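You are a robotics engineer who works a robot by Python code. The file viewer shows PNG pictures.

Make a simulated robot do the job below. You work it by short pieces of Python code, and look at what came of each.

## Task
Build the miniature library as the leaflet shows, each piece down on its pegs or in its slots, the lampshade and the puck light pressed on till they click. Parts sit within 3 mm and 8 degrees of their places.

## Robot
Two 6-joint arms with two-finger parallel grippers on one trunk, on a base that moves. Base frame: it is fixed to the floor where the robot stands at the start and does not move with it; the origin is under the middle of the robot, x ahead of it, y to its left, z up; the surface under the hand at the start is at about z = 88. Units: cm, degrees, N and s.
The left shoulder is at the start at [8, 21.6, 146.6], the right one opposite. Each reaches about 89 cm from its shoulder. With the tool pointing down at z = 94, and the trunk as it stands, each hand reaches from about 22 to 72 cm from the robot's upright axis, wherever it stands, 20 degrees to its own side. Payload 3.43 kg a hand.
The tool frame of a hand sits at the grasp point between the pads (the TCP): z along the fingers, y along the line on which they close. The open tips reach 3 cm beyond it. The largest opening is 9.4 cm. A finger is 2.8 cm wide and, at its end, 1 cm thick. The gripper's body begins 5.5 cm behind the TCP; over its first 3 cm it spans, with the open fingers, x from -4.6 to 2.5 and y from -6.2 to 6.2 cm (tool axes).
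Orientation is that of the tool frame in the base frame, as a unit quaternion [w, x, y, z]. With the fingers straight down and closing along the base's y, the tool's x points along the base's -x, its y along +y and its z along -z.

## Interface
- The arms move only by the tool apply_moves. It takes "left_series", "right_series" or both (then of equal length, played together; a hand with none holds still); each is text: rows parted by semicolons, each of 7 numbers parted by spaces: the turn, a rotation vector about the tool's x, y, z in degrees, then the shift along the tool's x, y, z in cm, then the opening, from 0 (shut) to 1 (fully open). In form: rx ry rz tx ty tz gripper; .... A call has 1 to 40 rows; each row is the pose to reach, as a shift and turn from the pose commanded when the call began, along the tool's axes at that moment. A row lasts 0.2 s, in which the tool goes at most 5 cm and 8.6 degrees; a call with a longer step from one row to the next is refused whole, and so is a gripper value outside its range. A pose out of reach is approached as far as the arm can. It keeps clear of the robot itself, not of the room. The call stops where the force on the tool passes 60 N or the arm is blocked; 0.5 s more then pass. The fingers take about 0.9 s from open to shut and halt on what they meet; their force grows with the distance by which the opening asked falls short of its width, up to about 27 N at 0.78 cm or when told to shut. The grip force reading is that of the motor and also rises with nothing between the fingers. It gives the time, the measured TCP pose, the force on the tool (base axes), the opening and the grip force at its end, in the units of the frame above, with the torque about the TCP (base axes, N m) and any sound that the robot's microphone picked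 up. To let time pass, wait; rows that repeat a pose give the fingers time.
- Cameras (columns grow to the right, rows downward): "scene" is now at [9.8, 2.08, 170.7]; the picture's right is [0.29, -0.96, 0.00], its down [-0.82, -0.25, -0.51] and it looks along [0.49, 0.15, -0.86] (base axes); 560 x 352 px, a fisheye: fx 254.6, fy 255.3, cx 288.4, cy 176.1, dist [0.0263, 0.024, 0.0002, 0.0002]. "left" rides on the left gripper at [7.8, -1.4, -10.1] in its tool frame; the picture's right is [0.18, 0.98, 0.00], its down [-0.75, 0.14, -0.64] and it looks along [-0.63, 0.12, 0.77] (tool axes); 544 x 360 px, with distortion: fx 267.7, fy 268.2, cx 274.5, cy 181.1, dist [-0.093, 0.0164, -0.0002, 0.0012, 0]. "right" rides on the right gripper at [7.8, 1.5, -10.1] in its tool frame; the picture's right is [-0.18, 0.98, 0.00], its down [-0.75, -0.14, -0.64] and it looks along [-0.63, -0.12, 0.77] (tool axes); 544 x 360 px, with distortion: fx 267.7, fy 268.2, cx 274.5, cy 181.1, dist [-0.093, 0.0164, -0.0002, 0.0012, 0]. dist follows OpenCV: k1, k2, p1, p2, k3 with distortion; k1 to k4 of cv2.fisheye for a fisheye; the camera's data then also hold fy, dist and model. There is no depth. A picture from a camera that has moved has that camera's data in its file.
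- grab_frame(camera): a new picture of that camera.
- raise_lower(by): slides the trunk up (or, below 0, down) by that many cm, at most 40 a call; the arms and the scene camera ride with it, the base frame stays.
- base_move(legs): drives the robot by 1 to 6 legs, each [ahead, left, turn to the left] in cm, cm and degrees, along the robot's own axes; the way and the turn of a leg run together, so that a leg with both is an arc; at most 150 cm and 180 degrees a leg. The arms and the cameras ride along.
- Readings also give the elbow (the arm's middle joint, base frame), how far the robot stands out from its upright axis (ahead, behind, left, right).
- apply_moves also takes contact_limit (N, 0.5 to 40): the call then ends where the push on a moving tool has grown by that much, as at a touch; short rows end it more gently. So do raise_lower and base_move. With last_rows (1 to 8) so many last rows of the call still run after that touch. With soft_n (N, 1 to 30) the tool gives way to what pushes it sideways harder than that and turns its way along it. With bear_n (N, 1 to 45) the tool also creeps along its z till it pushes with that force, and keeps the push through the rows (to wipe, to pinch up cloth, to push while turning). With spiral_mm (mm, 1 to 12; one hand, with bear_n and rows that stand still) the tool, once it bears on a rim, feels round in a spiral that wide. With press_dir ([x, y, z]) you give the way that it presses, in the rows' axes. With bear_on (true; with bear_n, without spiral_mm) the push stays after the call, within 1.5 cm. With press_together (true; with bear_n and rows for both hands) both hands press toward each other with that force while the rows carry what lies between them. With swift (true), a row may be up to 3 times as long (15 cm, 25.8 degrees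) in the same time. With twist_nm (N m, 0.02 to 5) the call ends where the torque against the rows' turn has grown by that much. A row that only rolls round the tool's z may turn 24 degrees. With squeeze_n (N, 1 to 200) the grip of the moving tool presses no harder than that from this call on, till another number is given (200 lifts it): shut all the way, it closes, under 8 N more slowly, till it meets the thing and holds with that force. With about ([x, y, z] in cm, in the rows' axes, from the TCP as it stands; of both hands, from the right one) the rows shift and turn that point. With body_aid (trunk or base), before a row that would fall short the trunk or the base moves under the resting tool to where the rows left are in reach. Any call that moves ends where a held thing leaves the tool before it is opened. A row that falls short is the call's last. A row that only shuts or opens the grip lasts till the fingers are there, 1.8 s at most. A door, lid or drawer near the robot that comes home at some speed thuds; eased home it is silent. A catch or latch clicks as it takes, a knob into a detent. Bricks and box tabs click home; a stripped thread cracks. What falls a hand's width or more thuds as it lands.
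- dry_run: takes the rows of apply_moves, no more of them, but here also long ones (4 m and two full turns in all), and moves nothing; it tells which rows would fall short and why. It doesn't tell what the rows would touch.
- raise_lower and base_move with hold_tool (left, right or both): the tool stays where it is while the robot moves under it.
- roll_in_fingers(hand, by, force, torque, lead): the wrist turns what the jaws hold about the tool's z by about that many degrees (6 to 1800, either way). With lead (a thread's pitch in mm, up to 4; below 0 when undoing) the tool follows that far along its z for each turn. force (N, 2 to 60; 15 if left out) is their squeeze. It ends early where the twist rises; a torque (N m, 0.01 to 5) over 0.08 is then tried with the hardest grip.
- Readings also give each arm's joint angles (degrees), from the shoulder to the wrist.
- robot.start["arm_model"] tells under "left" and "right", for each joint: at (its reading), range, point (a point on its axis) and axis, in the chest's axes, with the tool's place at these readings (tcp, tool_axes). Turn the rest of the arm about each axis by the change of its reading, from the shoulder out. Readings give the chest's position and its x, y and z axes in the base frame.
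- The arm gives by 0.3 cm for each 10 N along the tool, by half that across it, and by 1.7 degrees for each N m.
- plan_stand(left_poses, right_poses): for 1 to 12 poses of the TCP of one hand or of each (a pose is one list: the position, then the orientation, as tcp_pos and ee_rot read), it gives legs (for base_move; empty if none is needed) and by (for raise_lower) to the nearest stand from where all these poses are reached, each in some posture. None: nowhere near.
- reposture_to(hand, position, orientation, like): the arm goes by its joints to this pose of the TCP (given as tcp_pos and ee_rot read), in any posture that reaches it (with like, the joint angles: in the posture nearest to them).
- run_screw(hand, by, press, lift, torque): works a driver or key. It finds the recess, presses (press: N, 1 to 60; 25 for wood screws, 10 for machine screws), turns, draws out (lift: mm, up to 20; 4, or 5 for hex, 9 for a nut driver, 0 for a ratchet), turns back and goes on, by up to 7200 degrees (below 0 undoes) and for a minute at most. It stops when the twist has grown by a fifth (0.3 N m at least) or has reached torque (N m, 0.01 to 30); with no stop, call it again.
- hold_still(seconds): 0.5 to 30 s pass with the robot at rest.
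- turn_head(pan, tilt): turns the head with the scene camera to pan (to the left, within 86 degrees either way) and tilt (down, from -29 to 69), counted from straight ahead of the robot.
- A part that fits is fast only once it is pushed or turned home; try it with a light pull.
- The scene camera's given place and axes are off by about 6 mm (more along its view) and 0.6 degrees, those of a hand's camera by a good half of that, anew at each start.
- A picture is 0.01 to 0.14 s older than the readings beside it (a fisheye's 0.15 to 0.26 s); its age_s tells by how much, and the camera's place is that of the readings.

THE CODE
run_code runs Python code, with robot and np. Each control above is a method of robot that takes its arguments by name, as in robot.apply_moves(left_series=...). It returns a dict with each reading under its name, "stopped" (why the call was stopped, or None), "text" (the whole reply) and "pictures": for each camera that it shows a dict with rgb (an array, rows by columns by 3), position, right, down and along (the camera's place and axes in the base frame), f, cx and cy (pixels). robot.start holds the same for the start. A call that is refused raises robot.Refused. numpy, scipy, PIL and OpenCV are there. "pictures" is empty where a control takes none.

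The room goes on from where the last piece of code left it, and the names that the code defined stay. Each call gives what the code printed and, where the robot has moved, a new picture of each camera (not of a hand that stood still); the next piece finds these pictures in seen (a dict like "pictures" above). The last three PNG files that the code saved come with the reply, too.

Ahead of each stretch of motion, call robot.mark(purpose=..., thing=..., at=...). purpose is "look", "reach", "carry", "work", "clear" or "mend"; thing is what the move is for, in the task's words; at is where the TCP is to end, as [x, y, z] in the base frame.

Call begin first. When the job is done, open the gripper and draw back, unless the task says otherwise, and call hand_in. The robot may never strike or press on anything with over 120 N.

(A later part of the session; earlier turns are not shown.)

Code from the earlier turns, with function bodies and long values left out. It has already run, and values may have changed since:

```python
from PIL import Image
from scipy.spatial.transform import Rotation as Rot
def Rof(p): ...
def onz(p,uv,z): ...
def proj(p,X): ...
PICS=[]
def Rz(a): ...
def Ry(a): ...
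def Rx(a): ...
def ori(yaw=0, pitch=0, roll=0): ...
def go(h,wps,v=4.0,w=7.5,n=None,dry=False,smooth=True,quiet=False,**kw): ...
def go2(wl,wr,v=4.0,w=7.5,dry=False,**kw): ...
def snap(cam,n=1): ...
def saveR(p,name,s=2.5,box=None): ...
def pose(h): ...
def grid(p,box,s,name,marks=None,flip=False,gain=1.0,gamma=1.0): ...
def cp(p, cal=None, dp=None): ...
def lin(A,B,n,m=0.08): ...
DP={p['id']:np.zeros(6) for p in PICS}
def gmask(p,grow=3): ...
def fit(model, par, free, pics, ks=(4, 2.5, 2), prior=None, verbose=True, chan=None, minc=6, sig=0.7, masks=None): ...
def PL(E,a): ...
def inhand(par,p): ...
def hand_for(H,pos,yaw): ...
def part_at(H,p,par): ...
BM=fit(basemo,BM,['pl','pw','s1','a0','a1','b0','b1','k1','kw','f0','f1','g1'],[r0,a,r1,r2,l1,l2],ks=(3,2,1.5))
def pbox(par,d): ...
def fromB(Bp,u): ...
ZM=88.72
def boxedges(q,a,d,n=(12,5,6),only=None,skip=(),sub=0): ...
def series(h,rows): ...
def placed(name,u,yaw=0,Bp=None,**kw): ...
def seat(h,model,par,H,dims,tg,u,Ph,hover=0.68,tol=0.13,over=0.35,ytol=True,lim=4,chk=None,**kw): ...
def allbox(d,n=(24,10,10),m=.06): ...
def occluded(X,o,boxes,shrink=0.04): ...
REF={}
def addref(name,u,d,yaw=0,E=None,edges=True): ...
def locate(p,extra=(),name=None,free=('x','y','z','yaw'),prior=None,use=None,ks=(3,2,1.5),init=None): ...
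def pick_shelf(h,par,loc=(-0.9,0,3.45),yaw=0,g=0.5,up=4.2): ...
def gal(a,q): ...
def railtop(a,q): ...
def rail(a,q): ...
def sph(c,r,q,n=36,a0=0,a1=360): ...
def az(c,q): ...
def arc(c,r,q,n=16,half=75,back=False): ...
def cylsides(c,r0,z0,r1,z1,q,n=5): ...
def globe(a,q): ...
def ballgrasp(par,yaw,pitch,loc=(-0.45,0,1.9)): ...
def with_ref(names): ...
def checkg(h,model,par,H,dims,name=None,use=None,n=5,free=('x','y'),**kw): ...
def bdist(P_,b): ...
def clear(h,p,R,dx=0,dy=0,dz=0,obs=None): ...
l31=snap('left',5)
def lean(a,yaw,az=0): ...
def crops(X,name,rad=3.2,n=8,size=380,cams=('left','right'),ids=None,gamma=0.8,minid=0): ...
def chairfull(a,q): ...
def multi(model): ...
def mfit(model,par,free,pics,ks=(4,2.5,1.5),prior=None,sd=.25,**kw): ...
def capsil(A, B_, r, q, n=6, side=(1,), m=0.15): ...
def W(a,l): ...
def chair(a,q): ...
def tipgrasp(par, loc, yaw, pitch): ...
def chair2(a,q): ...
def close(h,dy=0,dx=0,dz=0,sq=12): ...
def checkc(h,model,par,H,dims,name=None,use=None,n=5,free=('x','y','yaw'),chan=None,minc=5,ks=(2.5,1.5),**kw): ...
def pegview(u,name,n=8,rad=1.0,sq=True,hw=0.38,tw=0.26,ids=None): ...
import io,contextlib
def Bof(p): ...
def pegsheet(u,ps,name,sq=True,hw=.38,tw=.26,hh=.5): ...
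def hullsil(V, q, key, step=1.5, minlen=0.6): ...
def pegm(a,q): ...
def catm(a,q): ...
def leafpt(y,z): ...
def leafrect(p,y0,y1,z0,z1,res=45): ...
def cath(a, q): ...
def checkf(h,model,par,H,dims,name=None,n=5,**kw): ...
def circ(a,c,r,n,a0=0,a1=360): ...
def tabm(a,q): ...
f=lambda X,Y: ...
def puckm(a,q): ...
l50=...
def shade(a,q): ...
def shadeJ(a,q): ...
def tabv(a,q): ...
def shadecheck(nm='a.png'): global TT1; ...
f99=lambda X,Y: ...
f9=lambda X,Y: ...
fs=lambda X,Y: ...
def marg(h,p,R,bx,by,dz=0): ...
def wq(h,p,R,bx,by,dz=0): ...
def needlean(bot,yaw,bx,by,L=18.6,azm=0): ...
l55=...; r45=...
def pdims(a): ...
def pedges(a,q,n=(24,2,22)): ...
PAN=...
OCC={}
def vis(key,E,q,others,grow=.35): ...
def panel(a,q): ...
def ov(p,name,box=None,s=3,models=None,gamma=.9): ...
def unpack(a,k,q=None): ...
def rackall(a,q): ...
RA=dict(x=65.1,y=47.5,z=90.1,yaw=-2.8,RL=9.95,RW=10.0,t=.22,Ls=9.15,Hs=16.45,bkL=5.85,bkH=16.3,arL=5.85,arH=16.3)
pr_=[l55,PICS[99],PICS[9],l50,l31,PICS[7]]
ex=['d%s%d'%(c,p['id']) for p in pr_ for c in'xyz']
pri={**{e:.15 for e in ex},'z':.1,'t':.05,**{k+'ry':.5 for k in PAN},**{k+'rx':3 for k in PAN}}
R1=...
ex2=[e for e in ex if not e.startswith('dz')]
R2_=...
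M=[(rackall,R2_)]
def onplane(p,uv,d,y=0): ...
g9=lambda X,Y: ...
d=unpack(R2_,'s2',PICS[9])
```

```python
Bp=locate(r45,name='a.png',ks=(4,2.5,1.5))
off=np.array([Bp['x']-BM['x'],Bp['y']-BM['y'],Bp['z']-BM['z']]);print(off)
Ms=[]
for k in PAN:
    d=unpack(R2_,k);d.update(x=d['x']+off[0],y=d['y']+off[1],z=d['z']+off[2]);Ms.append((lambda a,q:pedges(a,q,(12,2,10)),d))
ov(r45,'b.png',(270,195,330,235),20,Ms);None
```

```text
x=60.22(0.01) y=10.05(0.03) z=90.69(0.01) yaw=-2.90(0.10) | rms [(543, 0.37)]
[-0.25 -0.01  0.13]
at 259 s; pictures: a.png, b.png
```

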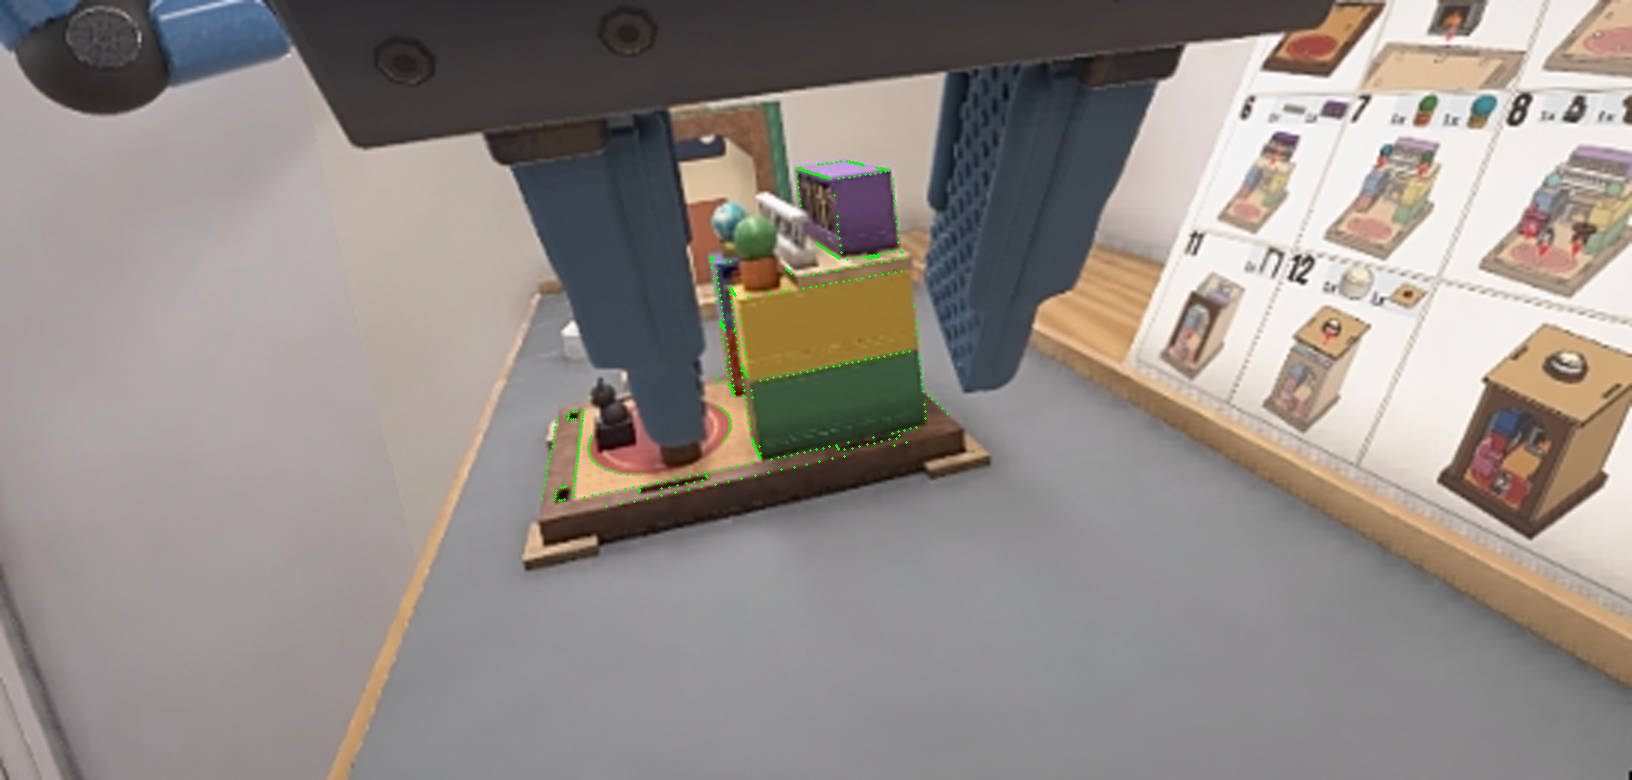

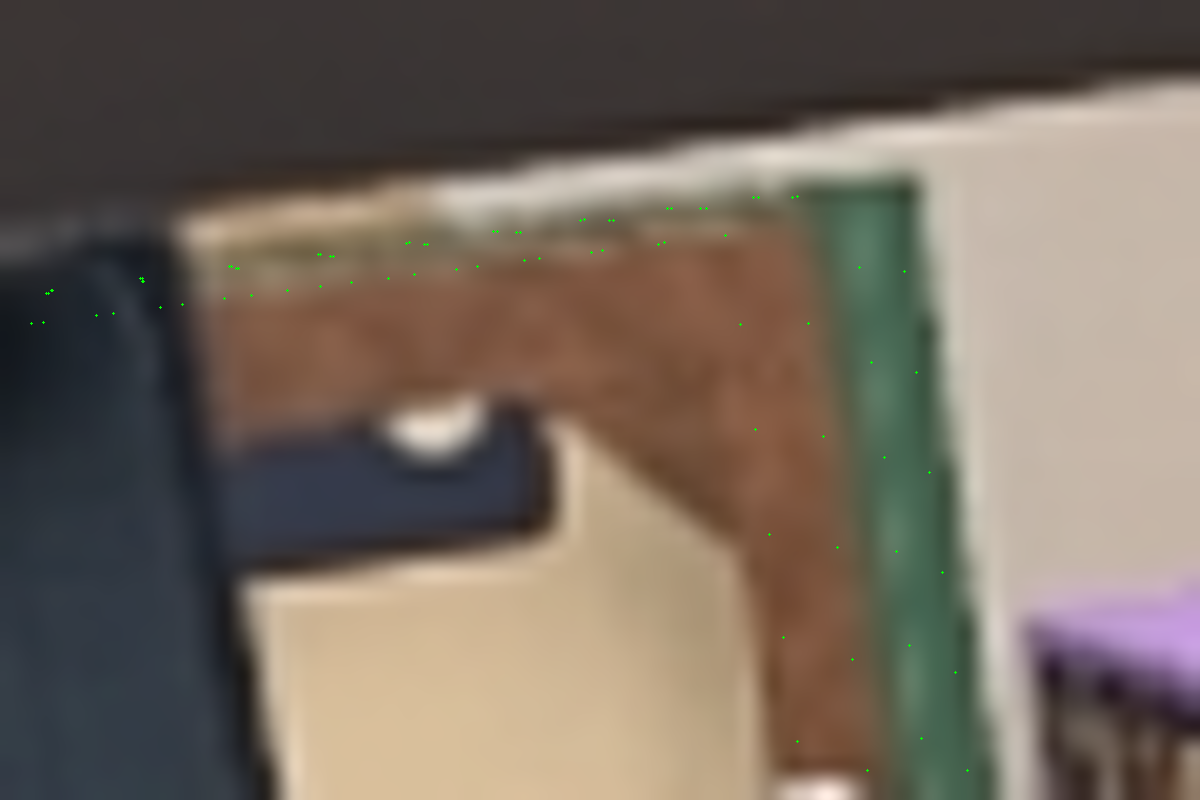

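```python
S2=unpack(R2_,'s2',l55);S2.update(z=90.1,Ht=16.62,rx=0)
Rg=ori(S2['yaw'],17);Pg=W(S2,(-0.3,0,17.5))-Rg[:,2]*1.25;print(Pg)
robot.mark(purpose='reach',thing='side wall',at=Pg.round(1).tolist())
pr,Rr=pose('right')
wl=[(Pg+Rz(S2['yaw'])@[-5,0,1.2],Rg,0.3),(Pg,Rg,0.26)];wr=[(pr,Rr,1.0)]
r=go2(wl,wr,v=3,dry=True)
if 'every row' in r['text']:
    go2(wl,wr,v=3)
    l56=snap('left',6);r46=snap('right',6)
    d=fit(lambda a,q:pedges(a,q,(60,2,22)),S2,['y'],[l56],ks=(5,3,1.5),masks=[gmask(l56,1)])
    tabE=lambda a,q:PL(allbox((-1.75,1.25,-.25,.25,16.62,17.5),(6,2,3)),a)
    ov(l56,'a.png',(200,0,360,240),4.2,[(lambda a,q:pedges(a,q,(60,2,22)),d),(tabE,d)]);print(inhand(d,l56)[0],inhand(dict(d,z=d['z']+16.6),l56)[0])
    grid(r46,(200,60,400,240),5,'b.png',flip=True)
```

```text
[ 64.36  49.78 108.8 ]
7 every row is in reach
left p [ 64.31  49.81 108.87] yaw/roll/pitch [-3.09  0.17 17.22] F [0.8, 0.2, -0.4] T [0.0, 0.02, 0.02] w 2.85 gf 0.1
right p [ 57.89 -18.99 104.83] yaw/roll/pitch [82.03 -0.21 40.14] F [-1.0, 0.4, 0.2] T [-0.03, 0.01, 0.04] w 9.39 gf 0.1
  t 261.6 stopped: None ["left joints allow a turn about the tool's z of: [140.0, -190.0]", "right joints allow a turn about the tool's z of: [260.0, -80.0]"]
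y=49.81(0.00) | rms [(94, 0.34)]
[ 4.86 -0.01 18.14] [-0.06  0.04  2.29]
at 262 s; pictures: scene, right, left, a.png, b.png
```

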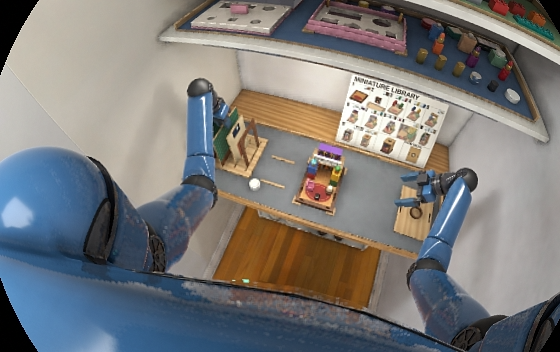

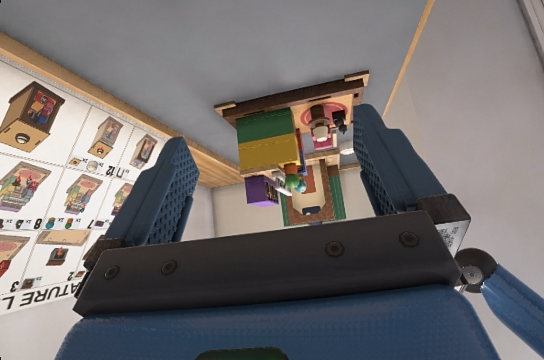

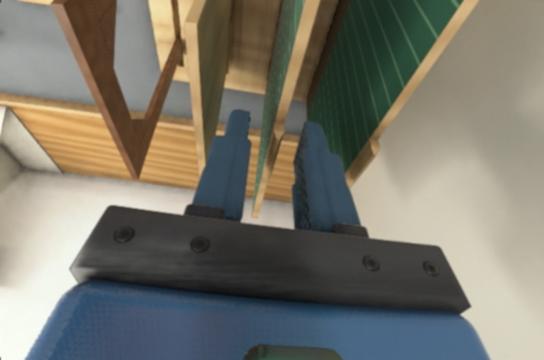

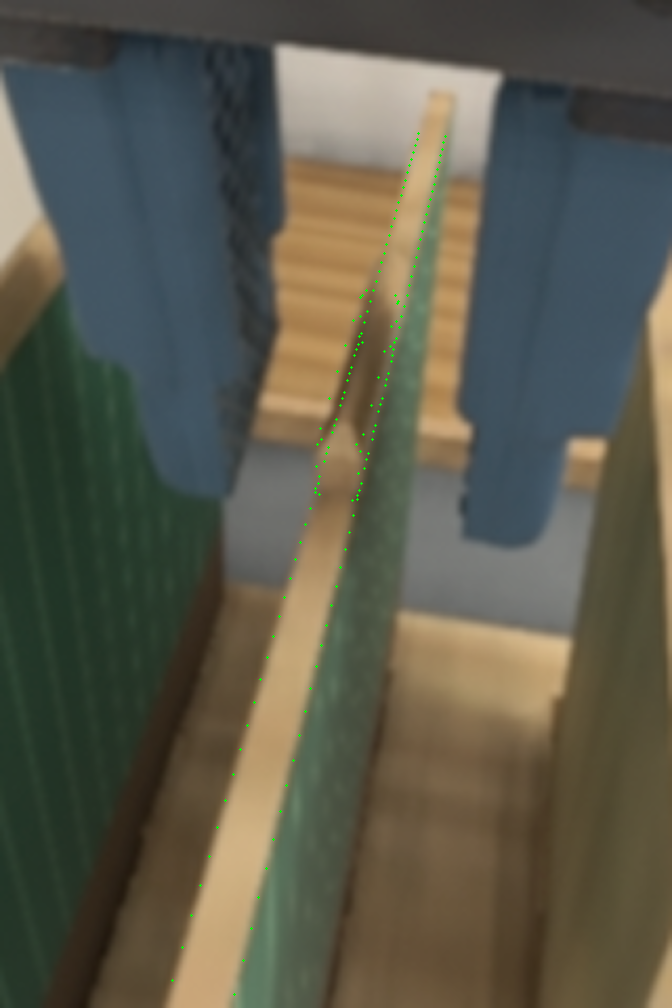

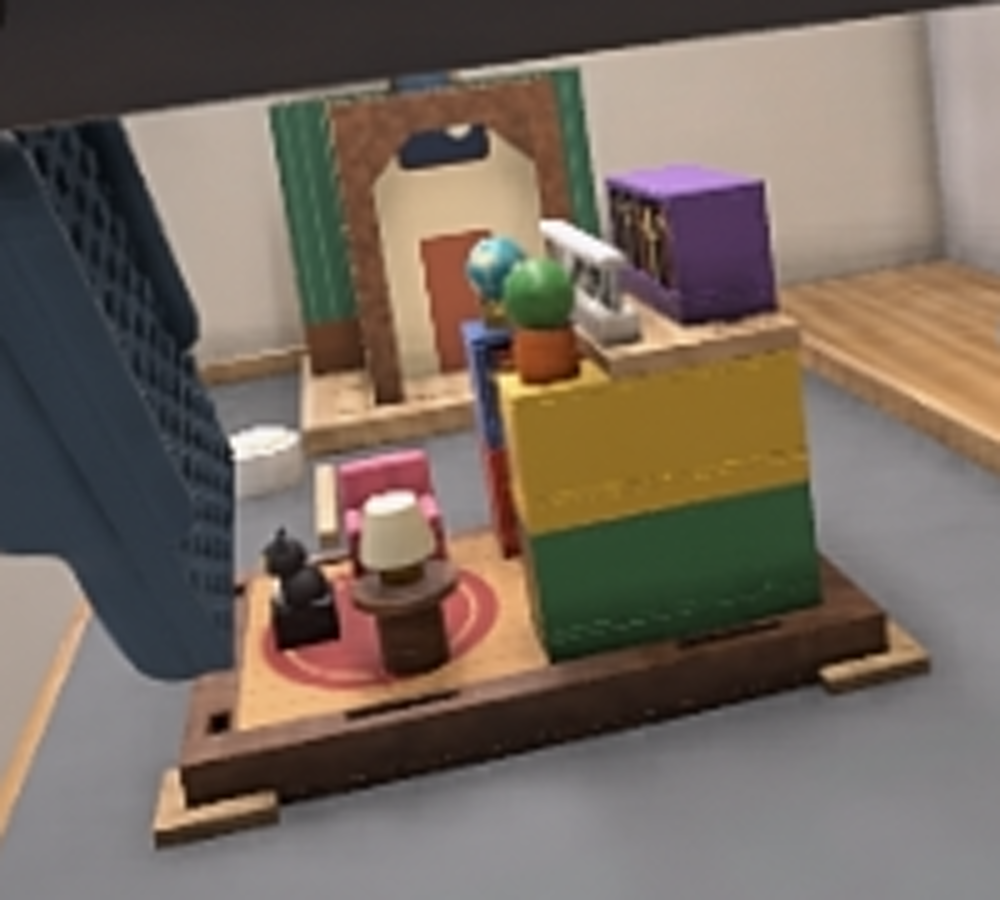

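```python
close('left',dz=0.12,sq=200)
l57=snap('left',5)
robot.mark(purpose='carry',thing='side wall',at=[60,16.5,110])
p,R=pose('left');S2=dict(d)
Hw=inhand(S2,l57);print(Hw[0],Rot.from_matrix(Hw[1]@ori(0,17)).as_rotvec(degrees=True) if False else '')
go('left',[(p+[0,0,3.0],R)],v=0.9,contact_limit=12)
l58=snap('left',5);r47=snap('right',6)
Image.fromarray(np.hstack([grid(pp,(200,0,360,240),4,None,flip=True) for pp in(l57,l58)])).save('a.png')
grid(r47,(260,140,360,235),10,'b.png',flip=True);s=snap('scene',5);grid(s,(175,95,285,195),9,'c.png');None
```

```text
left p [ 64.35  49.85 108.74] yaw/roll/pitch [-2.89  0.12 17.11] F [-0.7, -0.3, 0.4] T [-0.02, 0.05, 0.06] w 0.47 gf 27.2
  t 262.3 stopped: None ["left joints allow a turn about the tool's z of: [140.0, -190.0]"]
[ 4.82 -0.04 18.02] 
left p [ 64.52  50.02 111.97] yaw/roll/pitch [-2.91  0.27 17.05] F [0.2, -0.7, -0.2] T [0.03, -0.01, 0.02] w 0.47 gf 27.1
  t 264.0 stopped: None ["left joints allow a turn about the tool's z of: [140.0, -190.0]"]
at 264 s; pictures: scene, left, a.png, b.png, c.png
```

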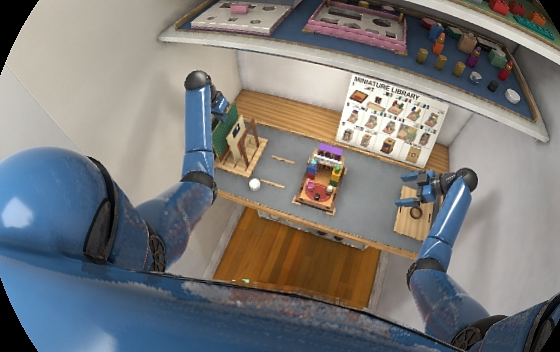

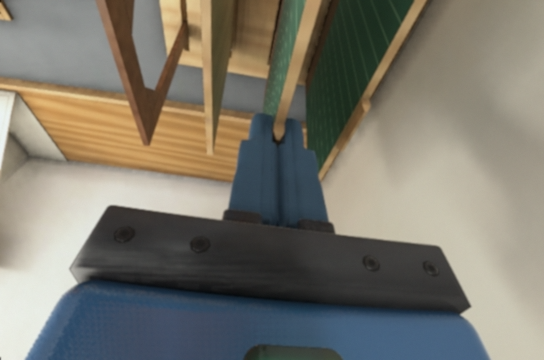

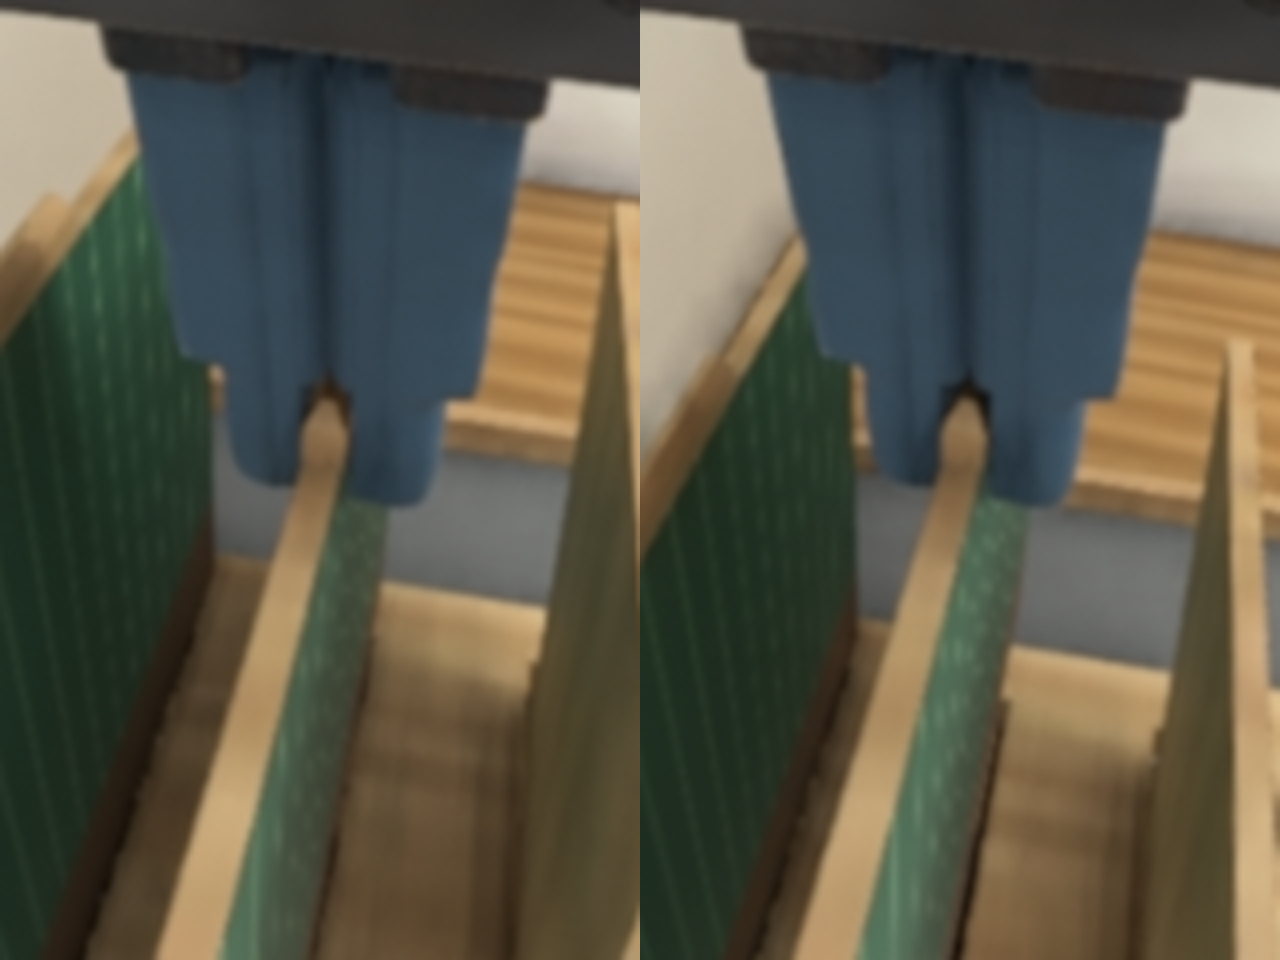

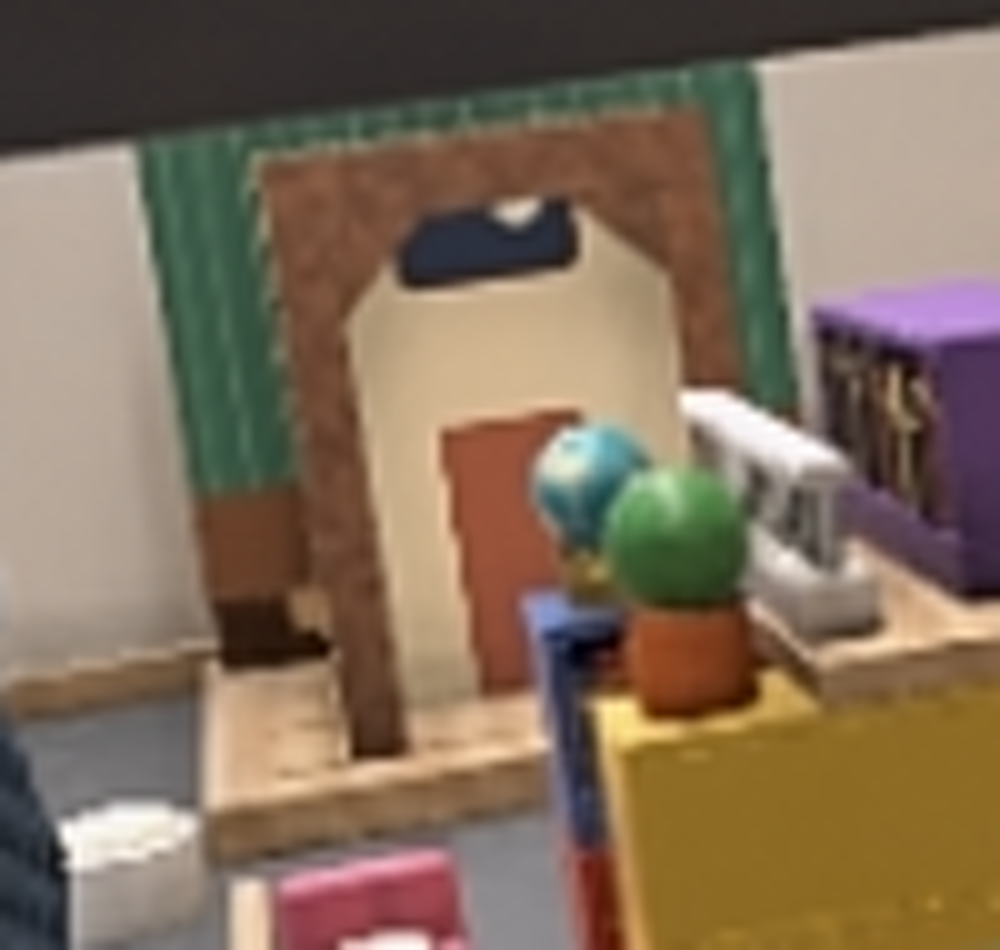

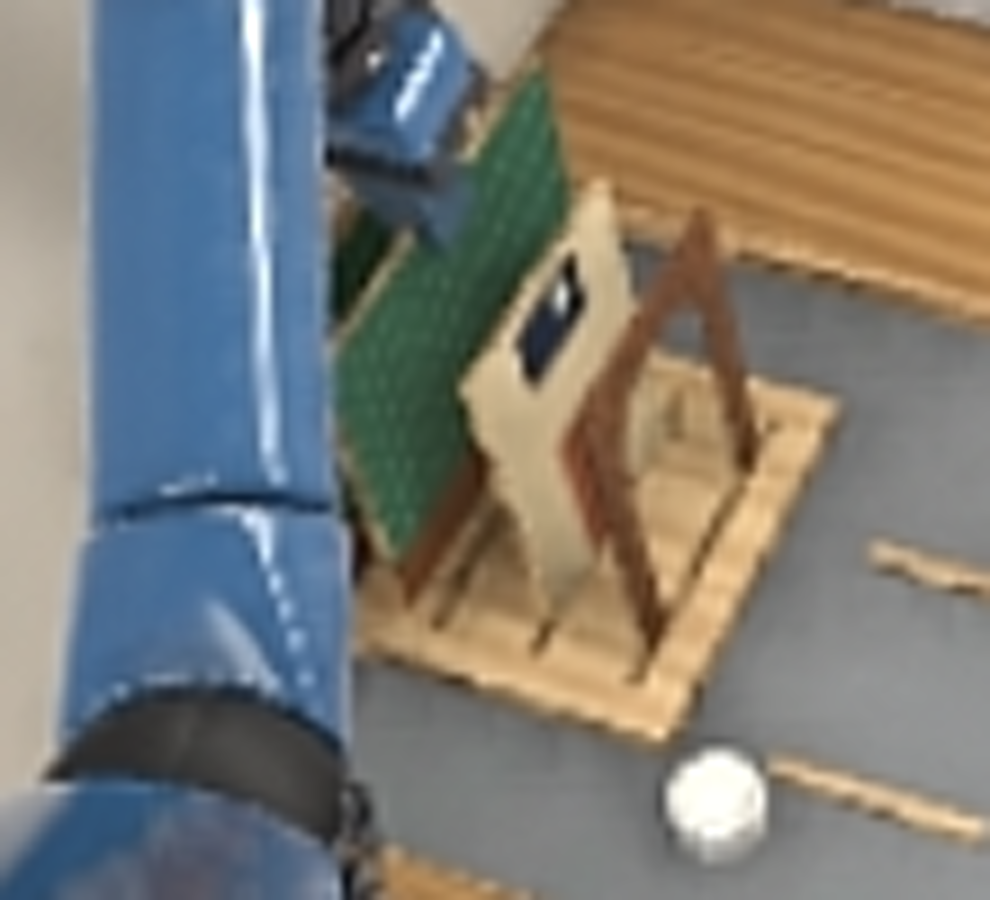

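```python
Hw=(np.array([4.82,0,18.02]),ori(0,17.1).T);WB=(-9.3,9.3,-.25,.25,0,16.62)
ph,Rh=hand_for(Hw,fromB(BM,(0,6.35+0.7,2.1)),BM['yaw']);print(ph)
p,R=pose('left');ax=Rz(-2.86)@np.array([1.,0,0])
robot.mark(purpose='carry',thing='side wall',at=ph.round(1).tolist())
e=p-ax*17.6-[0,0,.3]
w=[(p-ax*15.5-[0,0,.2],R),(e+[0,-1.5,0],R),(e+[-.2,-12,0],R),(e+[1.5,-17,0],R),(ph+[-2,5,0.2],Rh),(ph,Rh)]
r=go('left',w,v=3.2,dry=True)
if 'every row' in r['text']:
    go('left',w,v=3.2)
    l59=snap('left',6);r48=snap('right',8)
    saveR(l59,'a.png',2.5);grid(r48,(200,60,400,240),5.5,'b.png',flip=True)
```

```text
[ 60.1   17.13 111.3 ]
19 every row is in reach
left p [ 59.98  17.03 111.12] yaw/roll/pitch [-2.88 -0.22 17.26] F [0.0, -0.6, -0.3] T [-0.01, 0.0, -0.02] w 0.47 gf 27.0
  t 268.3 stopped: None ["left joints allow a turn about the tool's z of: [180.0, -160.0]"]
at 268 s; pictures: scene, left, a.png, b.png
```

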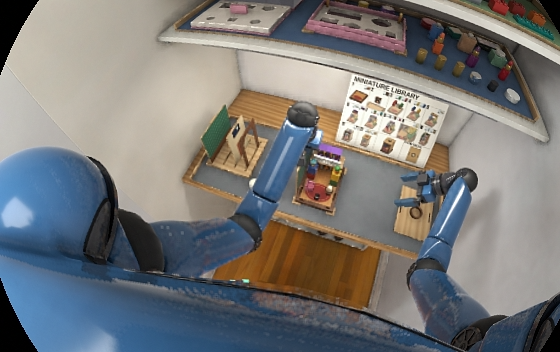

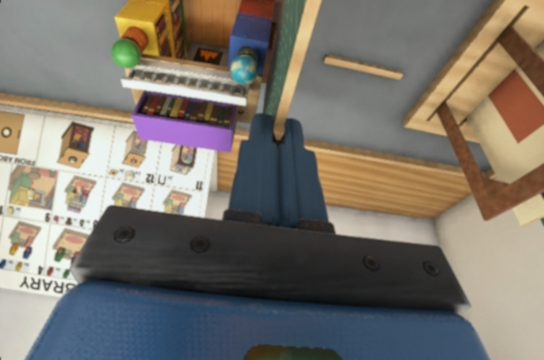

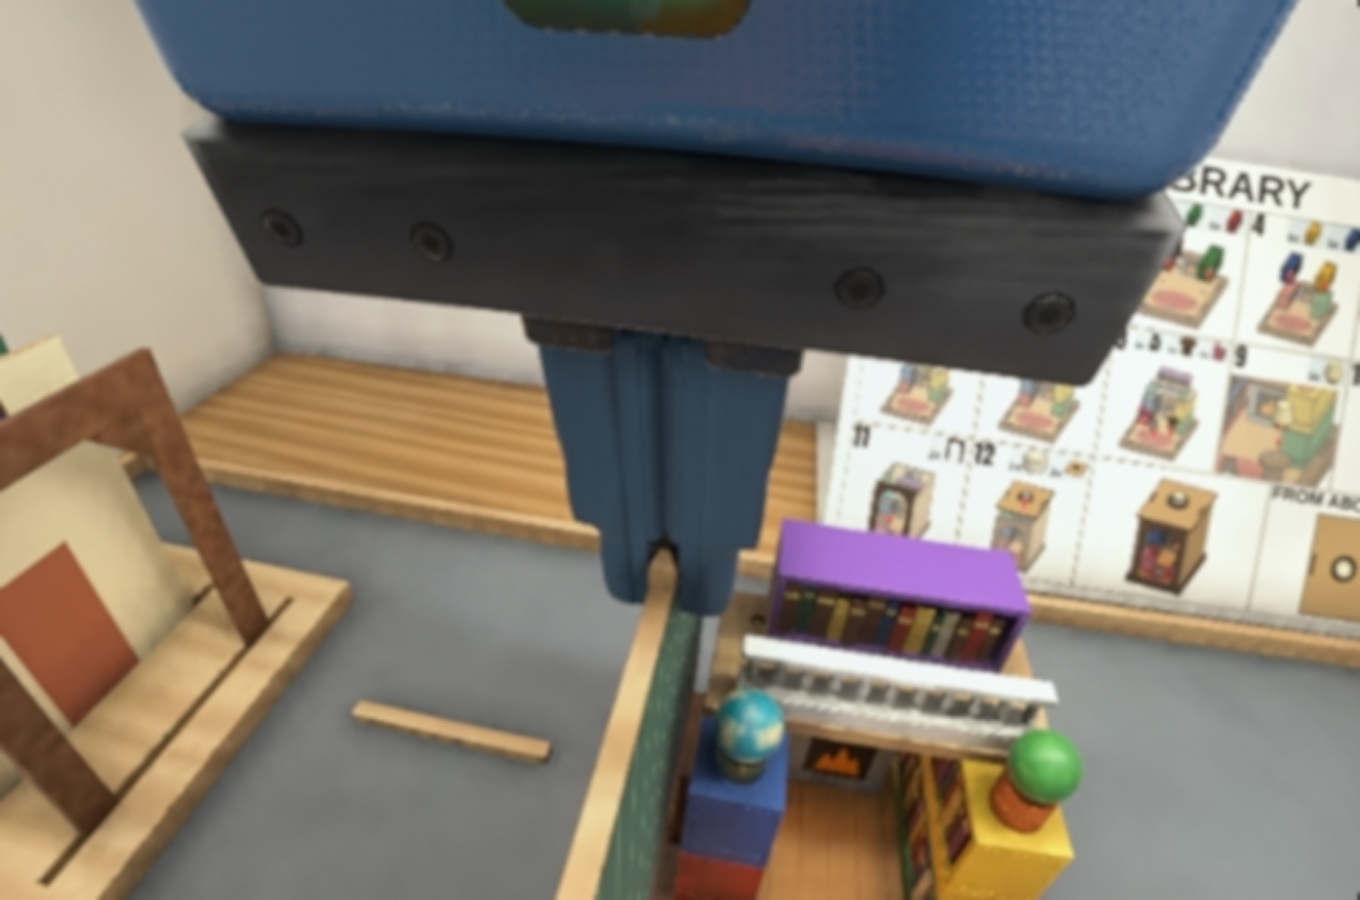

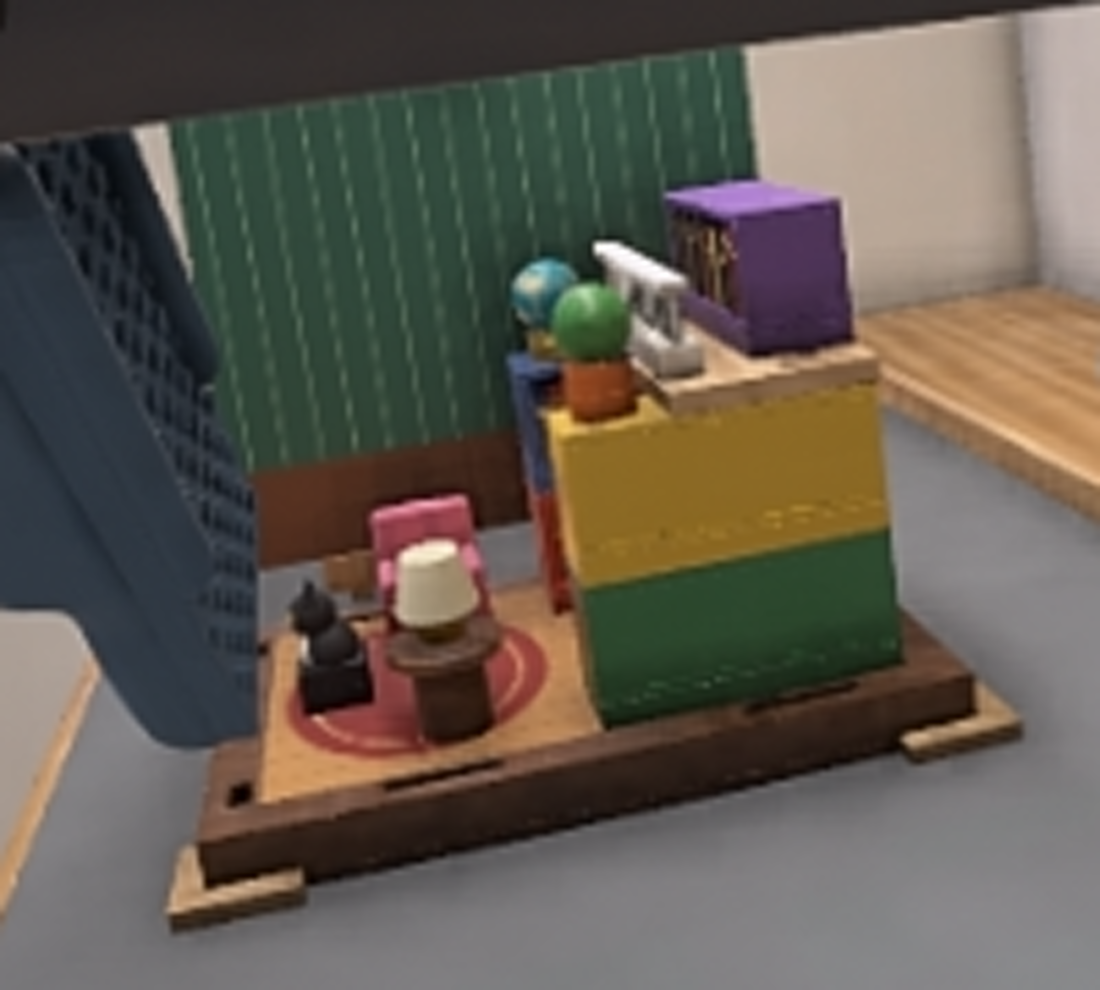

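```python
def RB(b): return Rz(b['yaw'])@Ry(b.get('ry',0))@Rx(b.get('rx',0))
def toplate(B_,P_):
    u=(np.array([P_['x'],P_['y'],P_['z']])-[B_['x'],B_['y'],B_['z']])@RB(B_);e=Rot.from_matrix(RB(B_).T@RB(P_)).as_euler('ZYX',degrees=True)
    return dict(P_,x=u[0],y=u[1],z=u[2],yaw=e[0],ry=e[1],rx=e[2])
def toworld(B_,P_):
    X=RB(B_)@[P_['x'],P_['y'],P_['z']]+[B_['x'],B_['y'],B_['z']];e=Rot.from_matrix(RB(B_)@RB(P_)).as_euler('ZYX',degrees=True)
    return dict(P_,x=X[0],y=X[1],z=X[2],yaw=e[0],ry=e[1],rx=e[2])
BPS={}
def plocal(a,q,aw):
    # panel edges in its own frame, those that the camera can see
    E=[boxedges(q,aw,pdims(a),n=(50,2,36),skip=('x0z0','x1z0','x0z1','x1z1')+a.get('skip',()))]
    c=RB(aw).T@(q['position']-[aw['x'],aw['y'],aw['z']]);sy=np.sign(c[1])*a['t']
    if abs(c[1])>8:
        for t0,t1 in a.get('tabs',()):
            t0+=a.get('dt',0);t1+=a.get('dt',0);td=a['td']
            E+=[lin((t0+.4,sy*.4,-td),(t1-.4,sy*.4,-td),7)]
            for tt,sg in((t0,-1),(t1,1)):
                yy=-sy if (c[0]-tt)*sg>0 else sy
                E+=[lin((tt,yy,-.15),(tt,yy,-td+.4),4)]
        if a.get('wain') and c[1]<0: E+=[lin((-a['L'],-a['t'],a['wain']),(a['L'],-a['t'],a['wain']),40)]
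    return np.vstack(E)
def pmodel(a,q):
    B_=BPS[q['id']];aw=toworld(B_,a);El=plocal(a,q,aw);key=('pm',q['id'],a['tag'],len(El))
    if key not in OCC:
        Ep=PL(El,a);o=(q['position']-[B_['x'],B_['y'],B_['z']])@RB(B_)
        bx=[(*v[1],-0.2) for v in REF.values()]+[(np.zeros(3),0,(-10.1,10.1,-7.3,7.3,-1.8,0),0.02)]
        ok=~occluded(Ep[:,:3],o,bx)&(Ep[:,2]>0.08)
        for t0,t1 in a.get('tabs',()): ok&=~((abs(El[:,2])<1e-6)&(El[:,0]>t0-.3)&(El[:,0]<t1+.3))
        OCC[key]=ok
    return PL(El[OCC[key]],aw)
def plates(pics,Pw,dims,**kw):
    for p in pics:
        B0=locate(p,[pbox(Pw,dims)],ks=(3,2),**kw)
        with contextlib.redirect_stdout(io.StringIO()):
            BPS[p['id']]=locate(p,[pbox(Pw,dims)],init=B0,ks=(1.5,1.2),free=('x','y','z','yaw','rx','ry'),prior={'x':.3,'y':.3,'z':.15,'yaw':.5,'rx':.12,'ry':.12},**kw)
        b=BPS[p['id']];print('   6dof',np.round([b[k] for k in('x','y','z','yaw','rx','ry')],2))
WL=dict(L=9.3,t=.25,Ht=16.62,tag='wl',tabs=((-7.0,-4.0),(2.5,5.5)),td=1.2,wain=3.0,dt=0.)
Pw=part_at(Hw,l59,WL);plates([l59,r48],Pw,WB)
U=toplate(BPS[l59['id']],Pw);print({k:round(float(U[k]),2) for k in('x','y','z','yaw','rx','ry')})
ov(l59,'a.png',(200,0,330,130),7.5,[(pmodel,U)]);ov(r48,'b.png',(240,100,380,230),7.5,[(pmodel,U)]);None
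```

```text
x=60.42(0.01) y=10.02(0.01) z=90.55(0.02) yaw=-2.94(0.07) | rms [(317, 0.53)]
   6dof [60.49 10.03 90.56 -2.64  0.33 -0.63]
x=60.18(0.01) y=10.08(0.04) z=90.67(0.01) yaw=-2.39(0.11) | rms [(527, 0.4)]
   6dof [60.22 10.09 90.67 -2.72  0.19 -0.4 ]
{'x': -0.07, 'y': 6.91, 'z': 1.88, 'yaw': -0.23, 'rx': -0.56, 'ry': 0.46}
at 268 s; pictures: a.png, b.png
```

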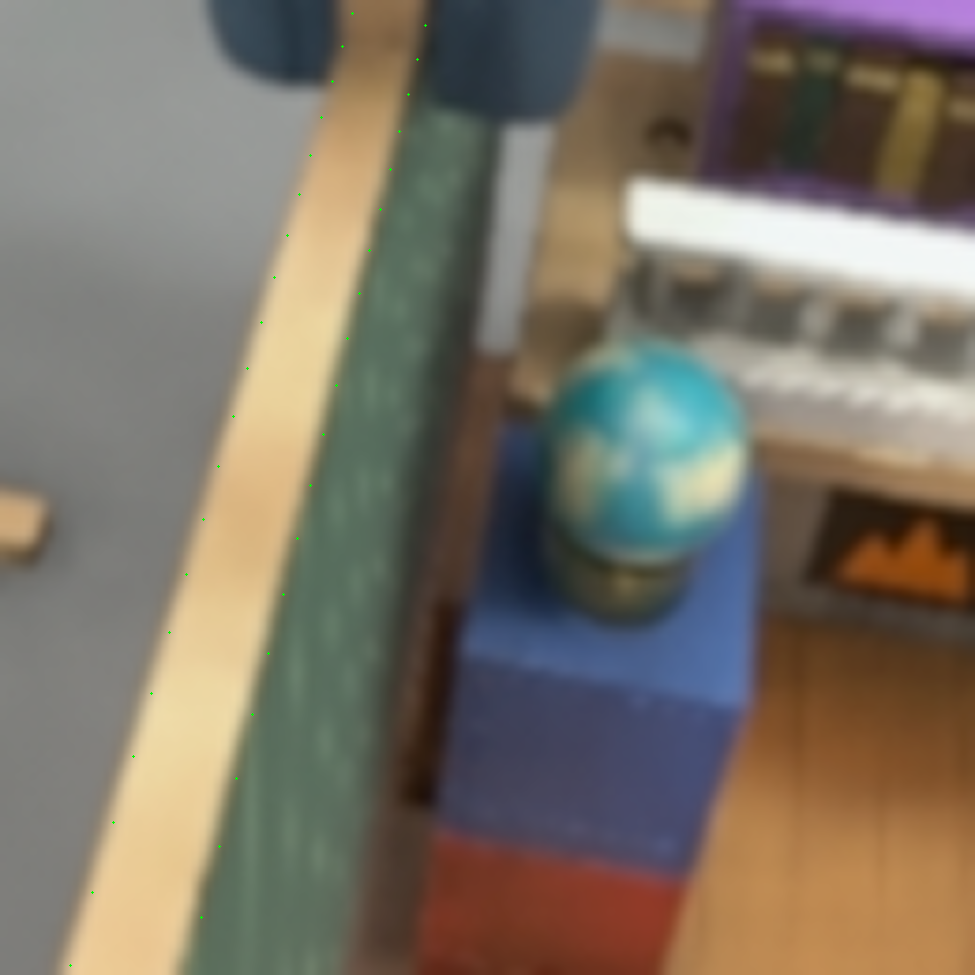

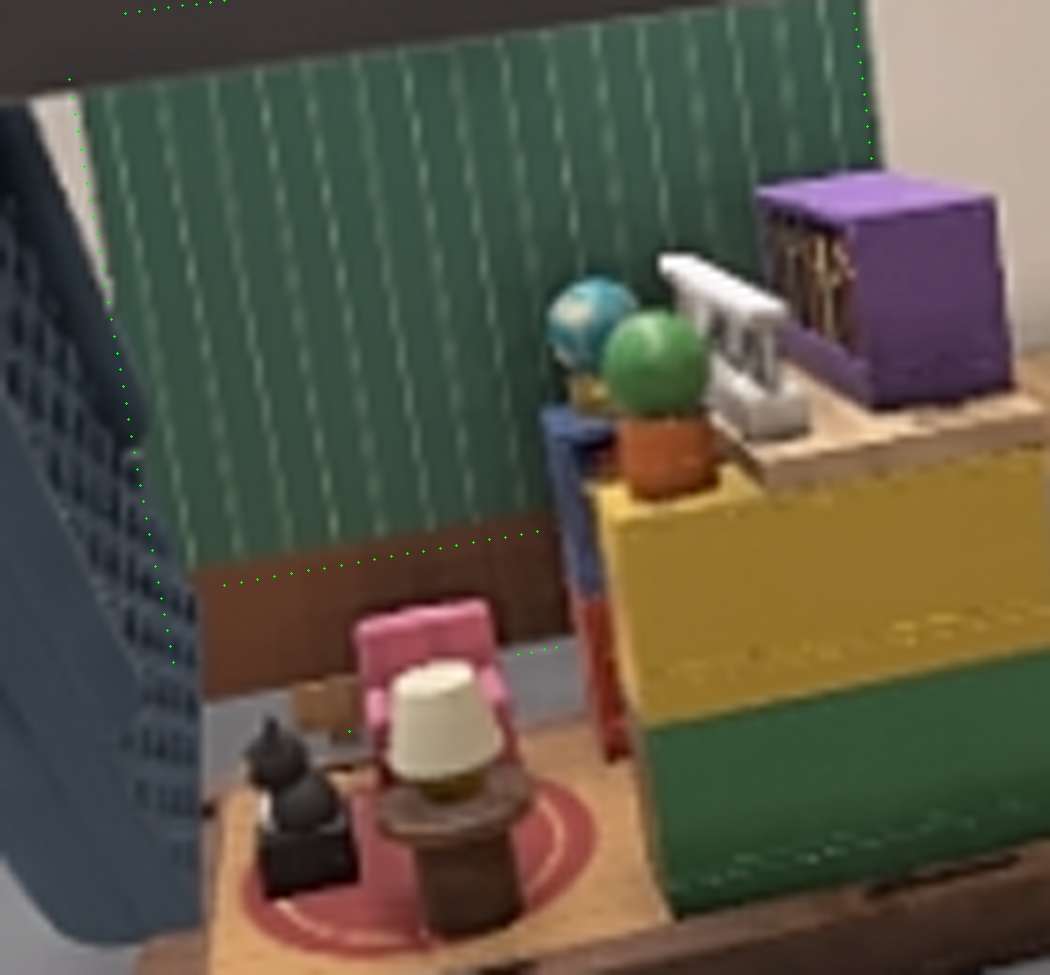

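```python
def wl_edges(a,q):
    L,t,H=a['L'],a['t'],a['Ht']
    if q['cam']=='left':
        E=[lin((-7,s*t,H),(-2.6,s*t,H),14,0) for s in(-1,1)]+[lin((-1.5,-t,0),(2.1,-t,0),10,0),lin((6,-t,0),(9,-t,0),6,0),lin((L,-t,.5),(L,-t,4.5),8,0)]
    else:
        z0=9.0-a['z0'];z1=15.3-a['z0']
        E=[lin((-L,-t,z0),(-L,-t,z1),20,0),lin((L,-t,13.2-a['z0']),(L,-t,z1),10,0),lin((-8.7,-t,a['wain']),(-1.0,-t,a['wain']),20,0)]
        if a['z0']>.9: E+=[lin((-8.9,-t,0),(-7.4,-t,0),6,0),lin((-1.9,-t,0),(-.9,-t,0),4,0),lin((a['tab0'],-t,-.2),(a['tab0'],-t,-.7),3,0)]
        if a['z0']>1.6: E+=[lin((-6.3,-.1,-a['td']),(-5.6,-.1,-a['td']),3,0)]
    return np.vstack(E)
def inplate(edges): return lambda a,q: PL(edges(a,q),toworld(BPS[q['id']],a))
U.update(z0=2.0,wain=3.25,tab0=-7.0,z=2.0,x=.15,rx=0,ry=.3)
U=fit(inplate(wl_edges),U,['x','y','z','yaw','rx','ry','wain','tab0','td','L'],[l59,r48],ks=(3,2,1.5),masks=[gmask(l59,1),gmask(r48,1)],prior={'z':.2,'L':.1,'ry':.5,'rx':1},minc=4)
ov(l59,'a.png',(200,0,330,130),7.5,[(inplate(wl_edges),U)]);ov(r48,'b.png',(240,100,380,230),7.5,[(inplate(wl_edges),U)]);None
```

```text
x=0.16(0.06) y=6.99(0.03) z=2.06(0.05) yaw=-0.85(0.24) rx=-0.21(0.16) ry=0.29(0.29) wain=3.31(0.04) tab0=-6.97(0.09) td=1.74(0.08) L=9.38(0.02) | rms [(22, 0.16), (59, 0.1)]
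at 268 s; pictures: a.png, b.png
```

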